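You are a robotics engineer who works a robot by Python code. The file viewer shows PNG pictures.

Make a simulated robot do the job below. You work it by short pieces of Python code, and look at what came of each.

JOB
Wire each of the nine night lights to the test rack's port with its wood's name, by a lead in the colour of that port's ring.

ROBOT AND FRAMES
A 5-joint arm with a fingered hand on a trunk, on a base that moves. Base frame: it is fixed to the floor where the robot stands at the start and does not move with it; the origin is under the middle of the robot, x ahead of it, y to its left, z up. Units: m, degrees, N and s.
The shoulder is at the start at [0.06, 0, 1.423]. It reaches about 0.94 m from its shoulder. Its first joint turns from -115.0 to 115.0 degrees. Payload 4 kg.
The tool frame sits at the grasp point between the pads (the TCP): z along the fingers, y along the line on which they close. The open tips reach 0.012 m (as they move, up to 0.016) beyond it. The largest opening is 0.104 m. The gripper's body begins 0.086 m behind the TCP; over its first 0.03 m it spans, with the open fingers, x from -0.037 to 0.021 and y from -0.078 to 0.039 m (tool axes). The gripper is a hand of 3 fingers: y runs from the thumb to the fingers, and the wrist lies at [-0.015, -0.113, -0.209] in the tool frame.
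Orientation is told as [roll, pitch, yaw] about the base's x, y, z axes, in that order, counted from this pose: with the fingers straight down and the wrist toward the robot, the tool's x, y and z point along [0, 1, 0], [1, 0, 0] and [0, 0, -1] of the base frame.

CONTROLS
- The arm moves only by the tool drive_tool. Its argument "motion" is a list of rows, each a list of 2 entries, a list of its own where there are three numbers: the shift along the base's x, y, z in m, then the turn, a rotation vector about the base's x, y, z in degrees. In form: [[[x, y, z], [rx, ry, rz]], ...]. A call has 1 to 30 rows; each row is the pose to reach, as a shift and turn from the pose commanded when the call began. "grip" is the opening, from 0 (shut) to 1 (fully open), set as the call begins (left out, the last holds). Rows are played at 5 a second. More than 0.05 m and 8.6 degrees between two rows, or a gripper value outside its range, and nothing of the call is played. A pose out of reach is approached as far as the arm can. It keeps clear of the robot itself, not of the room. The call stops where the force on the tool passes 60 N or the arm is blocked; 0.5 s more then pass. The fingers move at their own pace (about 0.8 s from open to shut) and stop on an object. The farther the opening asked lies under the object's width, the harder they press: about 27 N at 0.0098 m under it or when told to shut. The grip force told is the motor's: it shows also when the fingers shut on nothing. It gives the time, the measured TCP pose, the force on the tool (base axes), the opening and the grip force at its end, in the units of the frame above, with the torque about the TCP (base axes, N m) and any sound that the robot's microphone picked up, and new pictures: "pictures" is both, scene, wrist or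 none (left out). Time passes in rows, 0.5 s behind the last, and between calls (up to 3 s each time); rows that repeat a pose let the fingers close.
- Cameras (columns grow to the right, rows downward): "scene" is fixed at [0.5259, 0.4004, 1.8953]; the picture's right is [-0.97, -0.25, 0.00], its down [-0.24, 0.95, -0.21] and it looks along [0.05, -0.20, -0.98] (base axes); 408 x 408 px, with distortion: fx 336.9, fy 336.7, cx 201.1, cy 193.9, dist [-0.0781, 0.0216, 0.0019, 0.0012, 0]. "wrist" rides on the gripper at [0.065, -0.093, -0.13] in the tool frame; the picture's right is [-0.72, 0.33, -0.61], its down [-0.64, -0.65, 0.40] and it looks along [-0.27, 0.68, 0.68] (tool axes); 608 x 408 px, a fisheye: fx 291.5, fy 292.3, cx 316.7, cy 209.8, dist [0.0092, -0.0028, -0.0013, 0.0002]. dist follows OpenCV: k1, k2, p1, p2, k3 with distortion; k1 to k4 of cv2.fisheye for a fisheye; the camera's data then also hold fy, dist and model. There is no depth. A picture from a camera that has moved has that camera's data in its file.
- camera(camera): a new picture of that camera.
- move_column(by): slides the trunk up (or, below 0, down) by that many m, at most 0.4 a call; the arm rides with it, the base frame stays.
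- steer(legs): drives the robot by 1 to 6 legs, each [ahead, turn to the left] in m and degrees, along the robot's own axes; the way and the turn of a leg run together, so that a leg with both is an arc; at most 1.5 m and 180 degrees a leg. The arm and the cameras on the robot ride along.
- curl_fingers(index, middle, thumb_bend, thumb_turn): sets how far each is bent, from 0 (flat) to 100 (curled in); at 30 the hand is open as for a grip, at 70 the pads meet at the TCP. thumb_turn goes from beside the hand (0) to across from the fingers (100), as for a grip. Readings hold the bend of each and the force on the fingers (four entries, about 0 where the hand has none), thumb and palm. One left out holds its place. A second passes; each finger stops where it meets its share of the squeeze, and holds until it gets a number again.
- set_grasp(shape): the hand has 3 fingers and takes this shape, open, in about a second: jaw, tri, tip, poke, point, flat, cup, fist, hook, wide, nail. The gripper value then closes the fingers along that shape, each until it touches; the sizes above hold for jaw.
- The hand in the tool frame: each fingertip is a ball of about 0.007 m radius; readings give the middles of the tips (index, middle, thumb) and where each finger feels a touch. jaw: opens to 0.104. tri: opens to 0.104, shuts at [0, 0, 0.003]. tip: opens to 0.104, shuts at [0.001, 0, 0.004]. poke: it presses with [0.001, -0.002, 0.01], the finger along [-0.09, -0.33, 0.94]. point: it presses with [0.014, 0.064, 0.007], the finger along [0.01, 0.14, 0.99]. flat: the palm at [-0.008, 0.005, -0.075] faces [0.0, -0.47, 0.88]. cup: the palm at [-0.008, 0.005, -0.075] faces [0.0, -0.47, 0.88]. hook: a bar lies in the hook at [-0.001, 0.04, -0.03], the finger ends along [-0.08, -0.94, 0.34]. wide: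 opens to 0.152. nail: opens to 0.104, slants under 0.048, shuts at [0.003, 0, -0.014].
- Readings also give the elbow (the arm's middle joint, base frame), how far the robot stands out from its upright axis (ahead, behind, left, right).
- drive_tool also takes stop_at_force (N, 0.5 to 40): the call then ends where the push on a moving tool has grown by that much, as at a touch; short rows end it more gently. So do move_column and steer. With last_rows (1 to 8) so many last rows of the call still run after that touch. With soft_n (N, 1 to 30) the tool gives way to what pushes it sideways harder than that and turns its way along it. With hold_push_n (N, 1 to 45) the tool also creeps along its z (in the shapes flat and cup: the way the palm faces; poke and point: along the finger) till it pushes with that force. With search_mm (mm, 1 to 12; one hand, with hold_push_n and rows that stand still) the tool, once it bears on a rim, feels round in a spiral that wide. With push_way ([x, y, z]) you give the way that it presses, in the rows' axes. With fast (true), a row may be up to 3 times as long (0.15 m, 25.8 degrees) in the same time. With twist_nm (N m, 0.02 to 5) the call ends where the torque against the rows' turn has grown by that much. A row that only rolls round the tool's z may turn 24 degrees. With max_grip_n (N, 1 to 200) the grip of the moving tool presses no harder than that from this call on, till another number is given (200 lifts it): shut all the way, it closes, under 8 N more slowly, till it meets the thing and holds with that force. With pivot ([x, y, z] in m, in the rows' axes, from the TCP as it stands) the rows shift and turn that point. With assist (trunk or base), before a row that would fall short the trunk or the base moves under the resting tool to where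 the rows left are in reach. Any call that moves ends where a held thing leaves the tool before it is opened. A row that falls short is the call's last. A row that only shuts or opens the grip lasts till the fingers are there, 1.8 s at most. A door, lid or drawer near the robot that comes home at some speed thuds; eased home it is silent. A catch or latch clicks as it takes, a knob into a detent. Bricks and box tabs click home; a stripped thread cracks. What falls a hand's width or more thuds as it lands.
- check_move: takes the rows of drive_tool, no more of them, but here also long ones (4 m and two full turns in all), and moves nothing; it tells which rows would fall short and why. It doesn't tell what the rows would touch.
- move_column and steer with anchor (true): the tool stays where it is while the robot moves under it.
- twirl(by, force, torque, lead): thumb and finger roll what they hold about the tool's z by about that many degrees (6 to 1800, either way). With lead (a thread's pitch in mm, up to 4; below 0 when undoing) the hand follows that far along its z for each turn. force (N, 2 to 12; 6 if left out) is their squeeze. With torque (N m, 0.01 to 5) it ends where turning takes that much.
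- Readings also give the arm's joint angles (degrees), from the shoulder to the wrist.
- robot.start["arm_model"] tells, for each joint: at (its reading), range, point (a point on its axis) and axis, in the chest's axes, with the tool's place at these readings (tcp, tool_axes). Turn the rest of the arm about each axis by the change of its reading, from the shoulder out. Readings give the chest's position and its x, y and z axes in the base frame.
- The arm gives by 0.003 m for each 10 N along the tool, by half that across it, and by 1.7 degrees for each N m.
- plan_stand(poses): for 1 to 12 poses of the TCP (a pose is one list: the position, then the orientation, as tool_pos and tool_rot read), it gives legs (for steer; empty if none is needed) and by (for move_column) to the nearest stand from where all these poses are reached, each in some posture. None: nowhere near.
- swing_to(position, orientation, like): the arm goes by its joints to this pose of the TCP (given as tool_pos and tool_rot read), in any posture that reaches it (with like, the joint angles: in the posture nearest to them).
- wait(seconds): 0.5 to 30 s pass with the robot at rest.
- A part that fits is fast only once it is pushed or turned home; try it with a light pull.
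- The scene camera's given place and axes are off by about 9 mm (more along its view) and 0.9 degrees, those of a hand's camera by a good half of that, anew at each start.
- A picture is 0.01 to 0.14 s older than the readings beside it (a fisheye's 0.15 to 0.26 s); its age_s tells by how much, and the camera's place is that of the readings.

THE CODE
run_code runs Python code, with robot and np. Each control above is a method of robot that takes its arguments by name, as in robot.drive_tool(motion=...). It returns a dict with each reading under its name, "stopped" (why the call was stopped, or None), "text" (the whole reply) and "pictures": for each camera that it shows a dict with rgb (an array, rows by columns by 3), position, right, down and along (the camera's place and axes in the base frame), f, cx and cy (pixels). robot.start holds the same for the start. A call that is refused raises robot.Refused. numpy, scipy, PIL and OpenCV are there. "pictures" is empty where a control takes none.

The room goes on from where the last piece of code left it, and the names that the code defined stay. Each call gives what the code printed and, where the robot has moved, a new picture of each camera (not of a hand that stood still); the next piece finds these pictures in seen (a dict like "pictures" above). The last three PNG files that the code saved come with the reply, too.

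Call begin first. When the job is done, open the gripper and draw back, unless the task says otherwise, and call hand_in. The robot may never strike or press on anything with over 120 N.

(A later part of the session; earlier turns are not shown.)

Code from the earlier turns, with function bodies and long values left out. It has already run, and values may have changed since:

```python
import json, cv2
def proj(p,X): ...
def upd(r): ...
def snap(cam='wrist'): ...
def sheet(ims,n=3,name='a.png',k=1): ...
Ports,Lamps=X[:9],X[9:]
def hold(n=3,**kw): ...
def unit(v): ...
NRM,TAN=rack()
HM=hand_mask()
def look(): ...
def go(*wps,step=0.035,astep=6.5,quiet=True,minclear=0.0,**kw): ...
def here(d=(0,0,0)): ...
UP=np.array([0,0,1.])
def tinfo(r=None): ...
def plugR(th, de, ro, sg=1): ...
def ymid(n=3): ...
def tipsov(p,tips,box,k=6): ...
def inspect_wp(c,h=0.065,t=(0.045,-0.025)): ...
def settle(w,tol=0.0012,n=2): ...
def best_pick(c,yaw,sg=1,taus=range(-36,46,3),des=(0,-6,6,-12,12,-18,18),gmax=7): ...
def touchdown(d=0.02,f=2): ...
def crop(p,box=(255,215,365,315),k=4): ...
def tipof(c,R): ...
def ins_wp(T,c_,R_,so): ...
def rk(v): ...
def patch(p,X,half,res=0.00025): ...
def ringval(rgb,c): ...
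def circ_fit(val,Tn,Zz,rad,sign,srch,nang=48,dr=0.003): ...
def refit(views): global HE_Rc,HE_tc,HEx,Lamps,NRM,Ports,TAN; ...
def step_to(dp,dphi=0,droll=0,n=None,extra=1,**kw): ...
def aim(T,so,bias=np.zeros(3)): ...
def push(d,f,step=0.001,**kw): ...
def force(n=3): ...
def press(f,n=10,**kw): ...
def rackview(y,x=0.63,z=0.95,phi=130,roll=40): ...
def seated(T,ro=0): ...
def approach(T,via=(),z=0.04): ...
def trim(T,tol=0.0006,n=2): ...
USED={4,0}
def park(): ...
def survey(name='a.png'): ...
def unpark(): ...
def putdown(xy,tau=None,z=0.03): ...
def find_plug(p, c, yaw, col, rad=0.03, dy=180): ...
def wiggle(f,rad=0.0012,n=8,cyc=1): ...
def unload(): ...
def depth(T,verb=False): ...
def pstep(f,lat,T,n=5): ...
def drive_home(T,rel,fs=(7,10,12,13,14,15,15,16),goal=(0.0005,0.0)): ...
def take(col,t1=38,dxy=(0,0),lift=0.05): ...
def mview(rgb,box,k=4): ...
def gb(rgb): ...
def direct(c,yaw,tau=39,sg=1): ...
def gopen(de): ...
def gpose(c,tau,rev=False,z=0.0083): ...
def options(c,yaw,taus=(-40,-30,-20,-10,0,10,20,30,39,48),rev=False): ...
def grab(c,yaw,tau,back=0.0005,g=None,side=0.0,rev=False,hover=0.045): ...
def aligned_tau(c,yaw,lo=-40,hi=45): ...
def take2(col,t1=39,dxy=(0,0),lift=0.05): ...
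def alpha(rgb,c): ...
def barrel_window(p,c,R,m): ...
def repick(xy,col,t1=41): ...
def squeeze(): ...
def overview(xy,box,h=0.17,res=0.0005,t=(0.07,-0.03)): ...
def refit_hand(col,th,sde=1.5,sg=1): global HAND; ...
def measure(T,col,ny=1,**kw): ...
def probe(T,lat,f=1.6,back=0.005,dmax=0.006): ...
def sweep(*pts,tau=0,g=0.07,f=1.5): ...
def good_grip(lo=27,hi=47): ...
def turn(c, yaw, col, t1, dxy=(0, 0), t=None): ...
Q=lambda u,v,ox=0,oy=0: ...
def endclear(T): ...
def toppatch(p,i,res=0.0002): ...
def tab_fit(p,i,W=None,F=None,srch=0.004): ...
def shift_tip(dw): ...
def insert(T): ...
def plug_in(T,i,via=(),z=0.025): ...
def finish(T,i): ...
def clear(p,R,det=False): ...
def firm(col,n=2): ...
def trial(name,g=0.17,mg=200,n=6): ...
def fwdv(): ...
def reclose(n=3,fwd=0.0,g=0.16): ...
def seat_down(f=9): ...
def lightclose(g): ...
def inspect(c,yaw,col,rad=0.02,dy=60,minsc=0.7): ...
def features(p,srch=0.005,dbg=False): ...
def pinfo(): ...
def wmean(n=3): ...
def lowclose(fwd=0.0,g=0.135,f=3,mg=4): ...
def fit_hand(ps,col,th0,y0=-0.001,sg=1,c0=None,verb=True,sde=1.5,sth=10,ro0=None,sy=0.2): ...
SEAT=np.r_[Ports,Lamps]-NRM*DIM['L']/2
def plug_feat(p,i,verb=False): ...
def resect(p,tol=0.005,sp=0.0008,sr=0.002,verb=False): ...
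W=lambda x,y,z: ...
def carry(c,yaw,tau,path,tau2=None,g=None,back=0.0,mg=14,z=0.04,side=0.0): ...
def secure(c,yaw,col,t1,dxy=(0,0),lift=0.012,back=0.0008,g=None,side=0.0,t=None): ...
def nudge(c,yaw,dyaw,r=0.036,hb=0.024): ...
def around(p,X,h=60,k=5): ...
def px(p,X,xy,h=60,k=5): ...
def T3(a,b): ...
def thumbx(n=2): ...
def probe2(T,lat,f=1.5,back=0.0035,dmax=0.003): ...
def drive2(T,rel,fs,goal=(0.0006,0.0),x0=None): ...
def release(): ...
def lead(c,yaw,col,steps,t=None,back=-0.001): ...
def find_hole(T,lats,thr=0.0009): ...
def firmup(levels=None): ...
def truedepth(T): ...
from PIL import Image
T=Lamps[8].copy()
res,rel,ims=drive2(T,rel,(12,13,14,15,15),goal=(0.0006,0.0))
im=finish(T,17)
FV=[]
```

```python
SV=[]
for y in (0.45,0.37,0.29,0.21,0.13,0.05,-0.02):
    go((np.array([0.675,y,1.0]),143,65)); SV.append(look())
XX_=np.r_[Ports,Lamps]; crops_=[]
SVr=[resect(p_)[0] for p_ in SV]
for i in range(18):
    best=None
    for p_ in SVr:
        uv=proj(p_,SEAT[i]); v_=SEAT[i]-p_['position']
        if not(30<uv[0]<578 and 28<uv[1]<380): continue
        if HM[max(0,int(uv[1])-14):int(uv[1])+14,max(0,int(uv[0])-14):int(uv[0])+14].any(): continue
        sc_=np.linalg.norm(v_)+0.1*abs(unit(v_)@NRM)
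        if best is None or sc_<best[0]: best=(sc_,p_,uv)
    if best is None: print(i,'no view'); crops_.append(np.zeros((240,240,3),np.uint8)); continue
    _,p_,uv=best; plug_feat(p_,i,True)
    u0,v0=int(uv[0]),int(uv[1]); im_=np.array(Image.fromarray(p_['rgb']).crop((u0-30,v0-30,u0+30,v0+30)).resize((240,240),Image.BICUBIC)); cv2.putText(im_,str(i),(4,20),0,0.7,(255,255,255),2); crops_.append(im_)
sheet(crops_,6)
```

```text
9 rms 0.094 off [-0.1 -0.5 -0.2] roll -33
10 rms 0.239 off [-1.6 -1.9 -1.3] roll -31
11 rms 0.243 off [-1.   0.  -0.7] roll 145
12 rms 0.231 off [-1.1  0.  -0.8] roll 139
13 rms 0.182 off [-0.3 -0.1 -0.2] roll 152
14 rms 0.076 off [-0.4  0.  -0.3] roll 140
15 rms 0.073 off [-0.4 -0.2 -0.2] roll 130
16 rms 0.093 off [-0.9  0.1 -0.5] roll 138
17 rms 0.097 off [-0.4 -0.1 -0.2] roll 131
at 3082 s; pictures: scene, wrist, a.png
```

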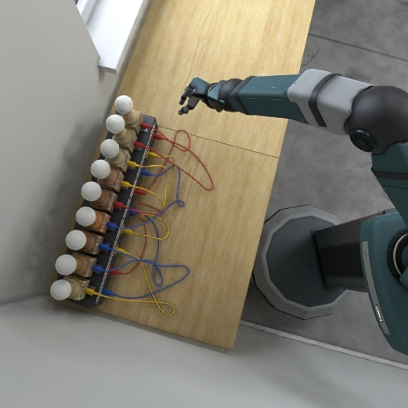

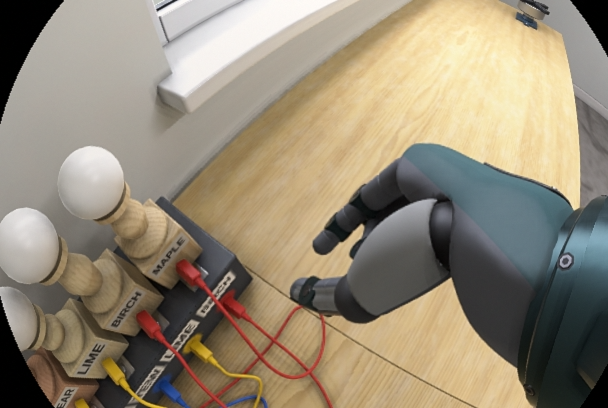

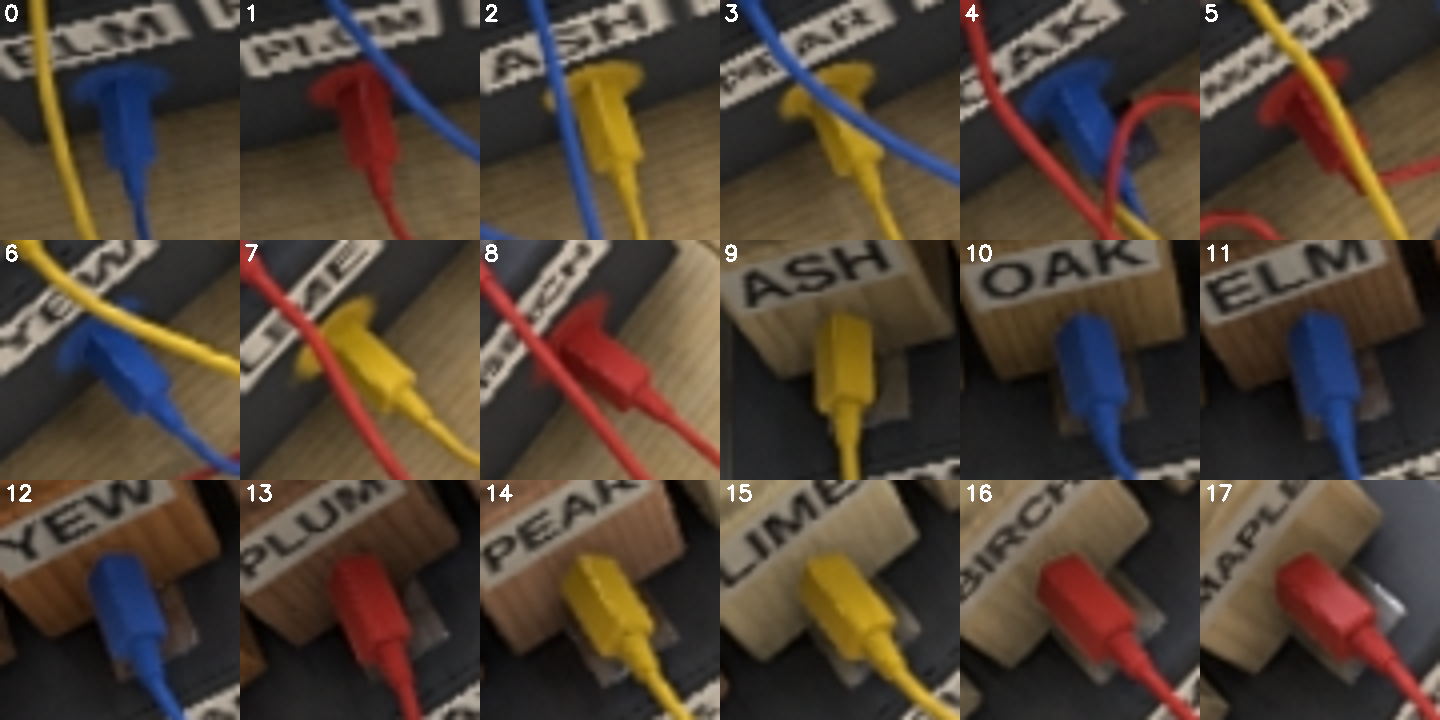

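```python
go((np.array([0.60,0.10,0.99]),143,30)); pa=look()
go((np.array([0.60,0.17,0.96]),150,0)); pb=look()
go((np.array([0.56,0.20,0.95]),143,20)); pc=look()
X0=np.array([0.665,0.25,0.84])
for p_,nm in ((pa,'a.png'),(pb,'b.png'),(pc,'c.png')):
    u_=proj(p_,X0); print(u_)
    x0_=int(np.clip(u_[0]-130,0,608-280)); y0_=int(np.clip(u_[1]-130,0,408-230))
    Image.fromarray(p_['rgb']).crop((x0_,y0_,x0_+280,y0_+230)).resize((1260,1035),Image.LANCZOS).save(nm)
```

```text
[120.8084 287.7412]
[197.8402 190.3728]
[221.0332 201.2152]
at 3088 s; pictures: scene, wrist, a.png, b.png, c.png
```

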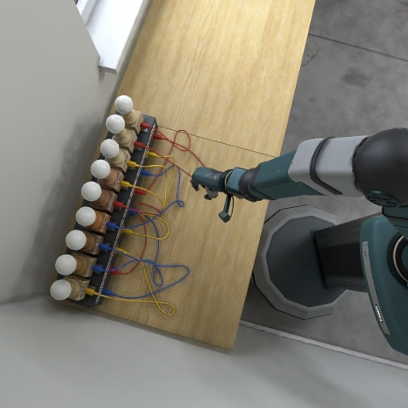

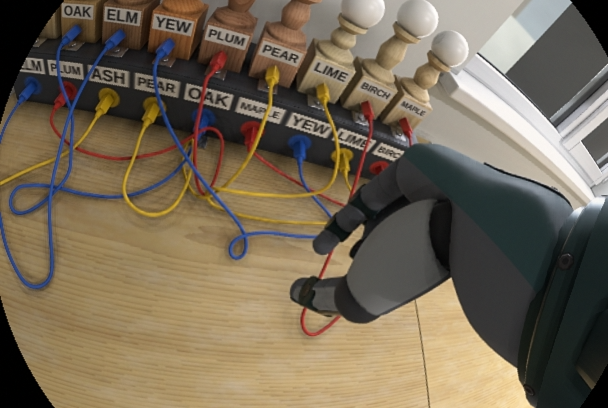

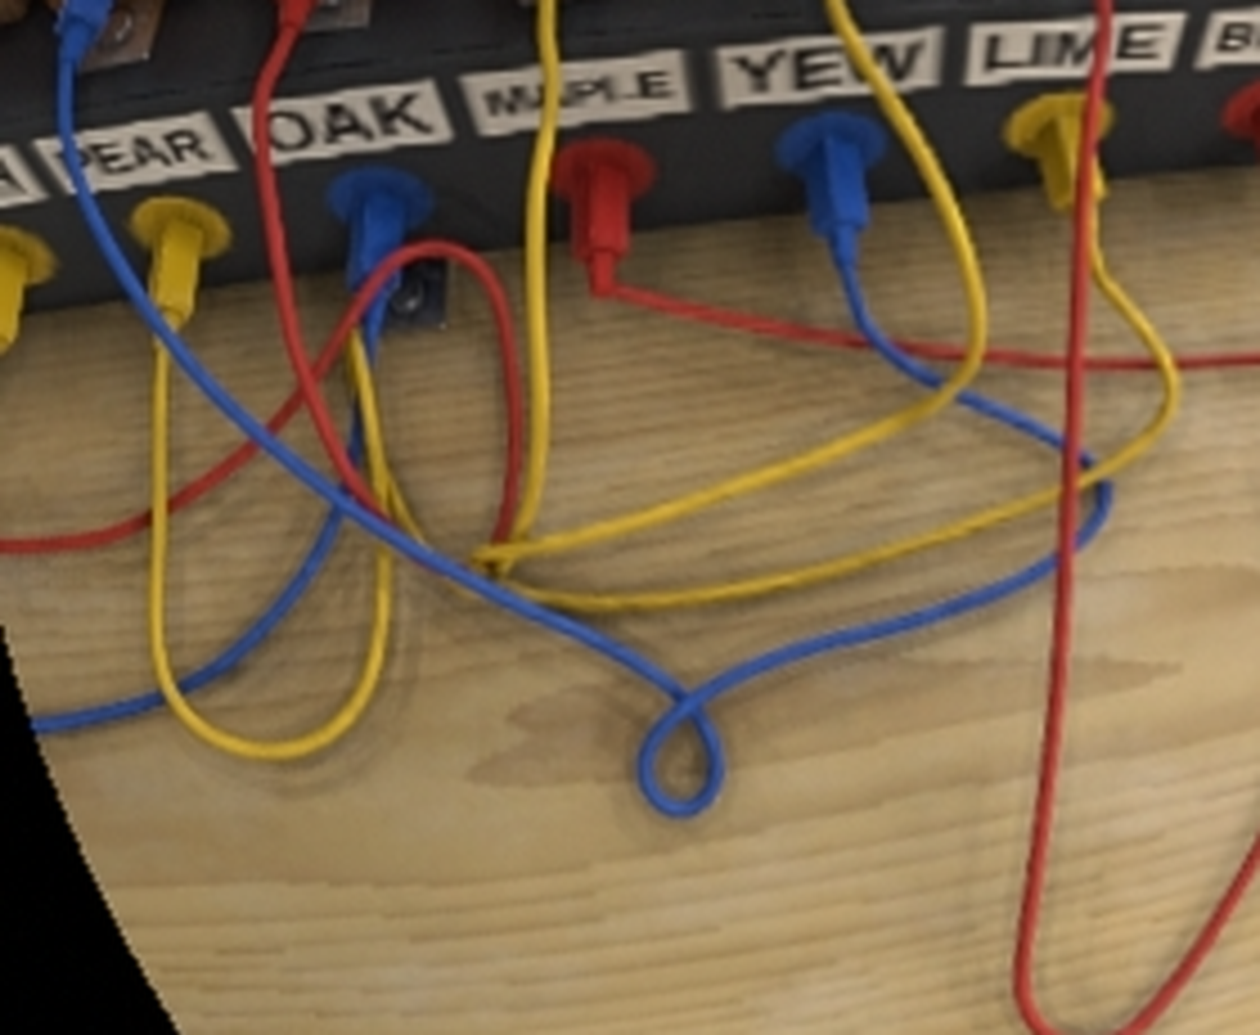

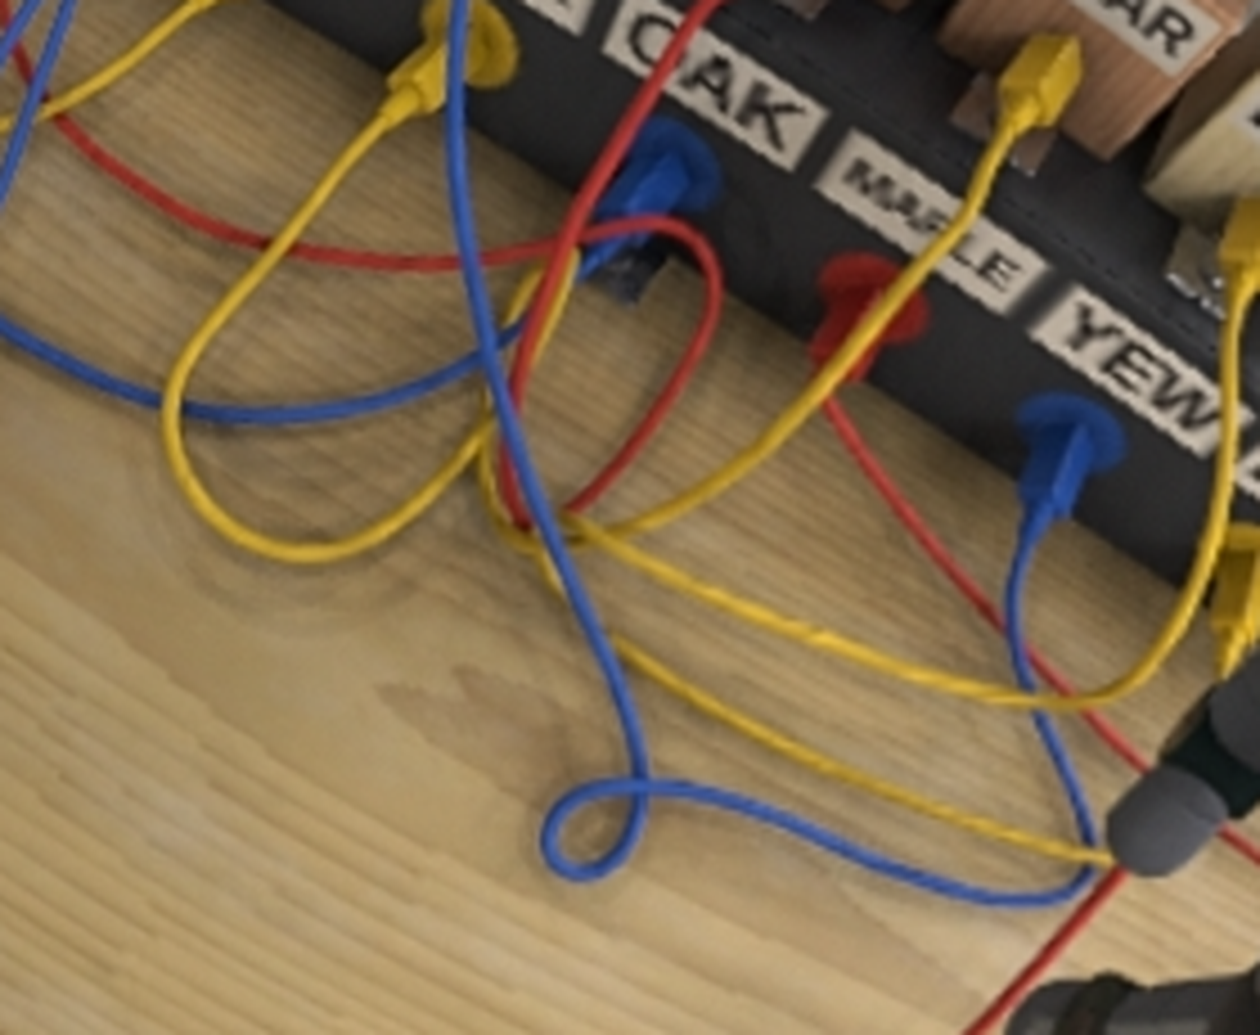

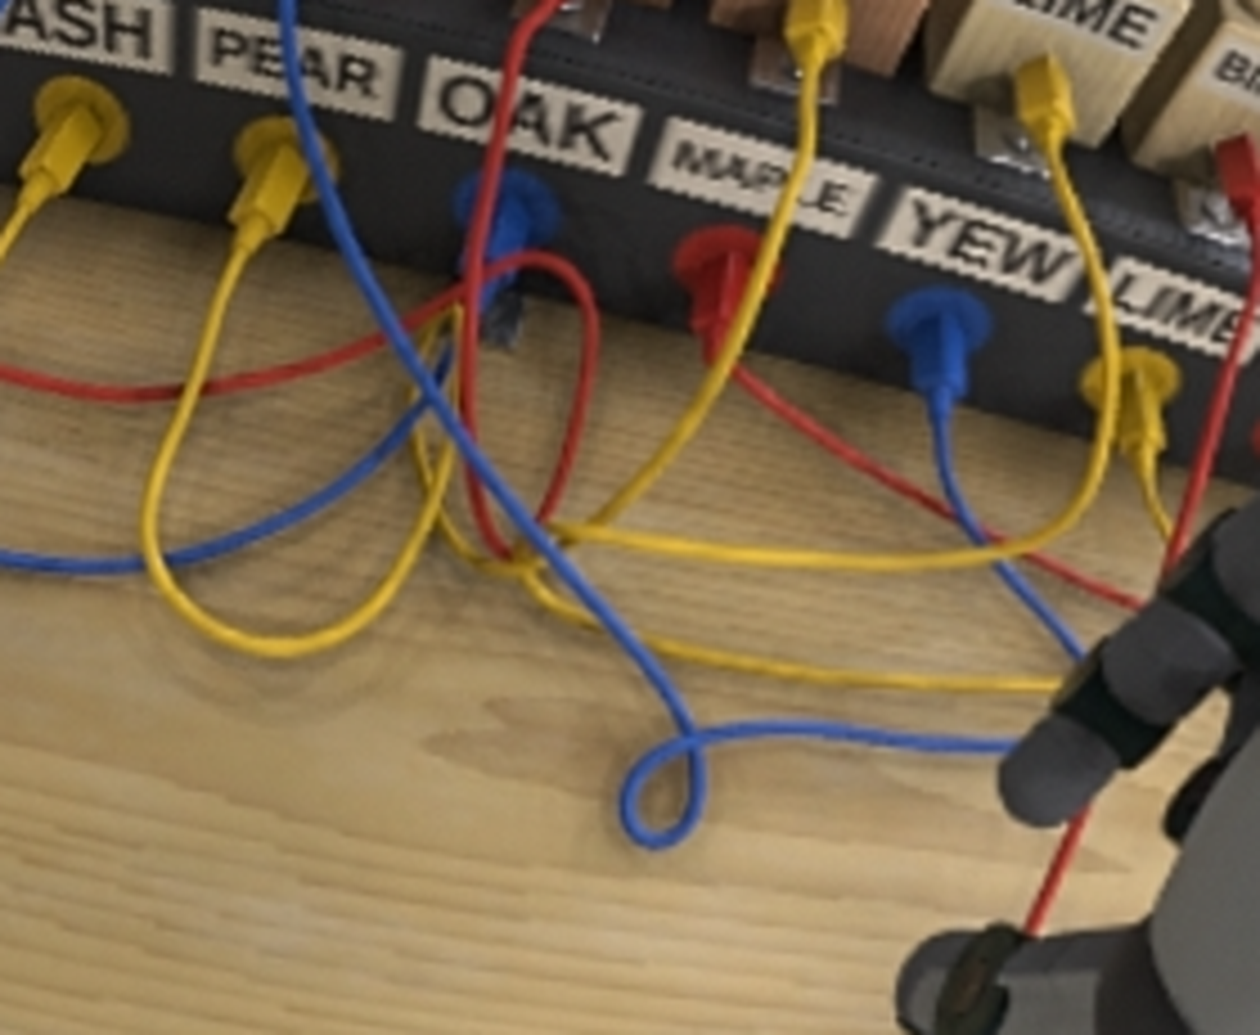

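```python
go(here(UP*0.04)); park(); r=hold(6,grip=1.0); print(r['width'],r['tool_pos'],r['ft_force'])
r=upd(robot.wait(seconds=5)); print(r.get('heard'))
ps=snap('scene'); s0=robot.start['pictures']['scene']['rgb']
a_=np.concatenate([s0[70:370,30:330],ps['rgb'][70:370,30:330]],1)
Image.fromarray(a_).resize((1500,750),Image.LANCZOS).save('a.png')
```

```text
0.0993 [0.1605, -0.159, 0.989] [-0.4, 0.4, -0.5]
None
at 3100 s; pictures: scene, wrist, a.png
```

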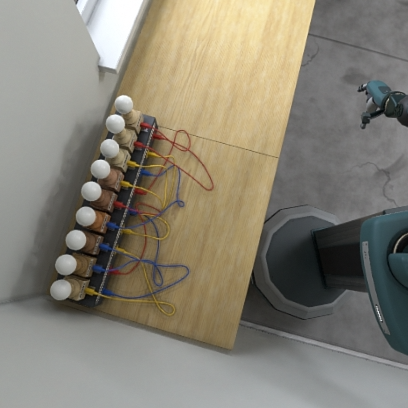

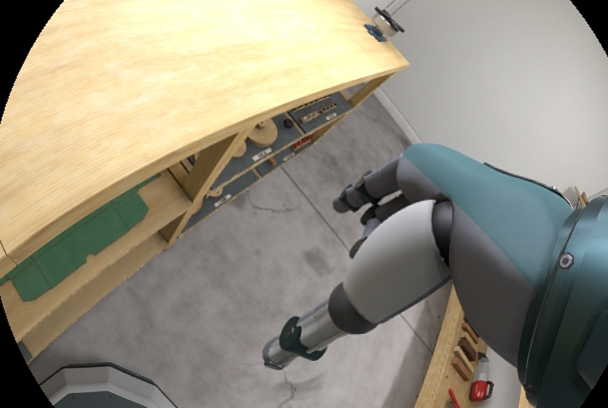

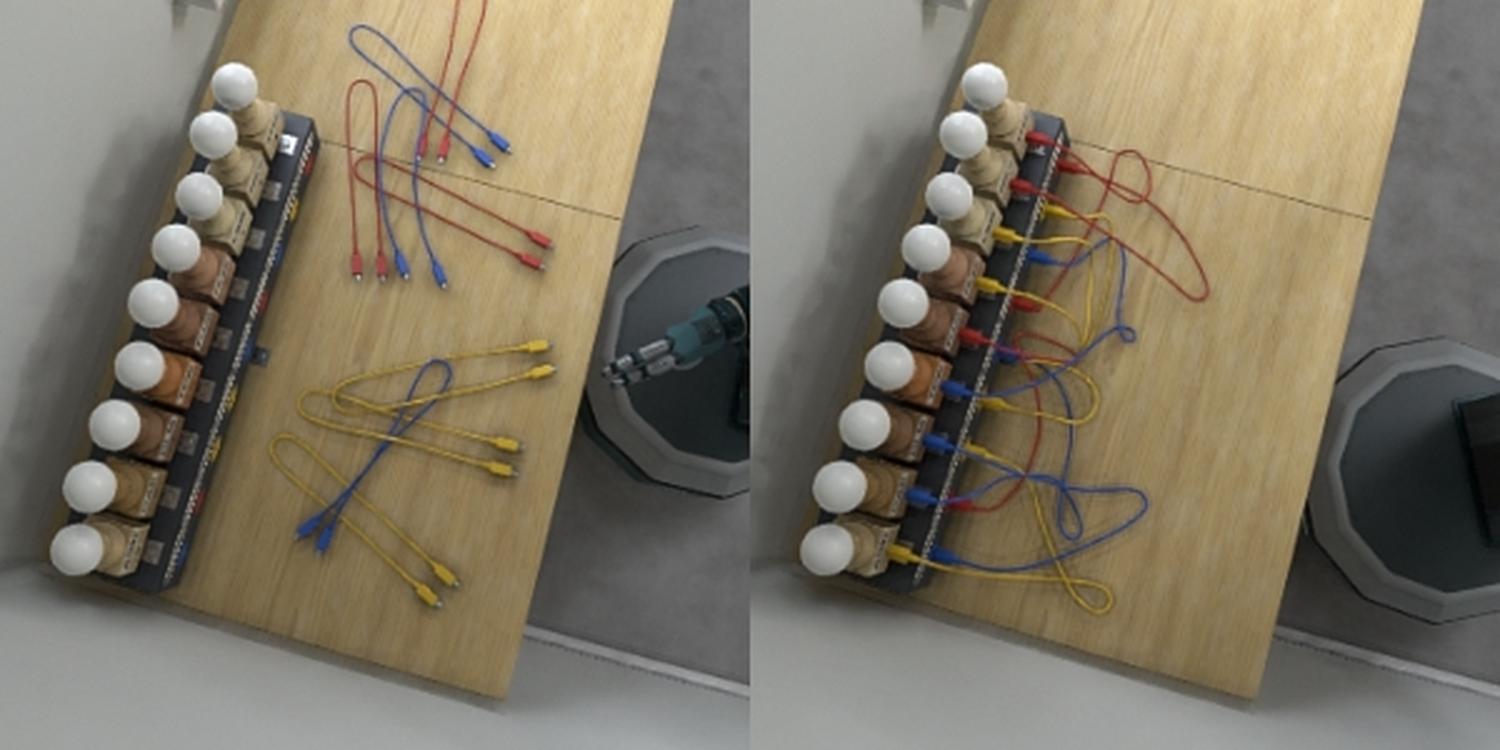

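Request:
hand_in()

```text
Handed in.
```

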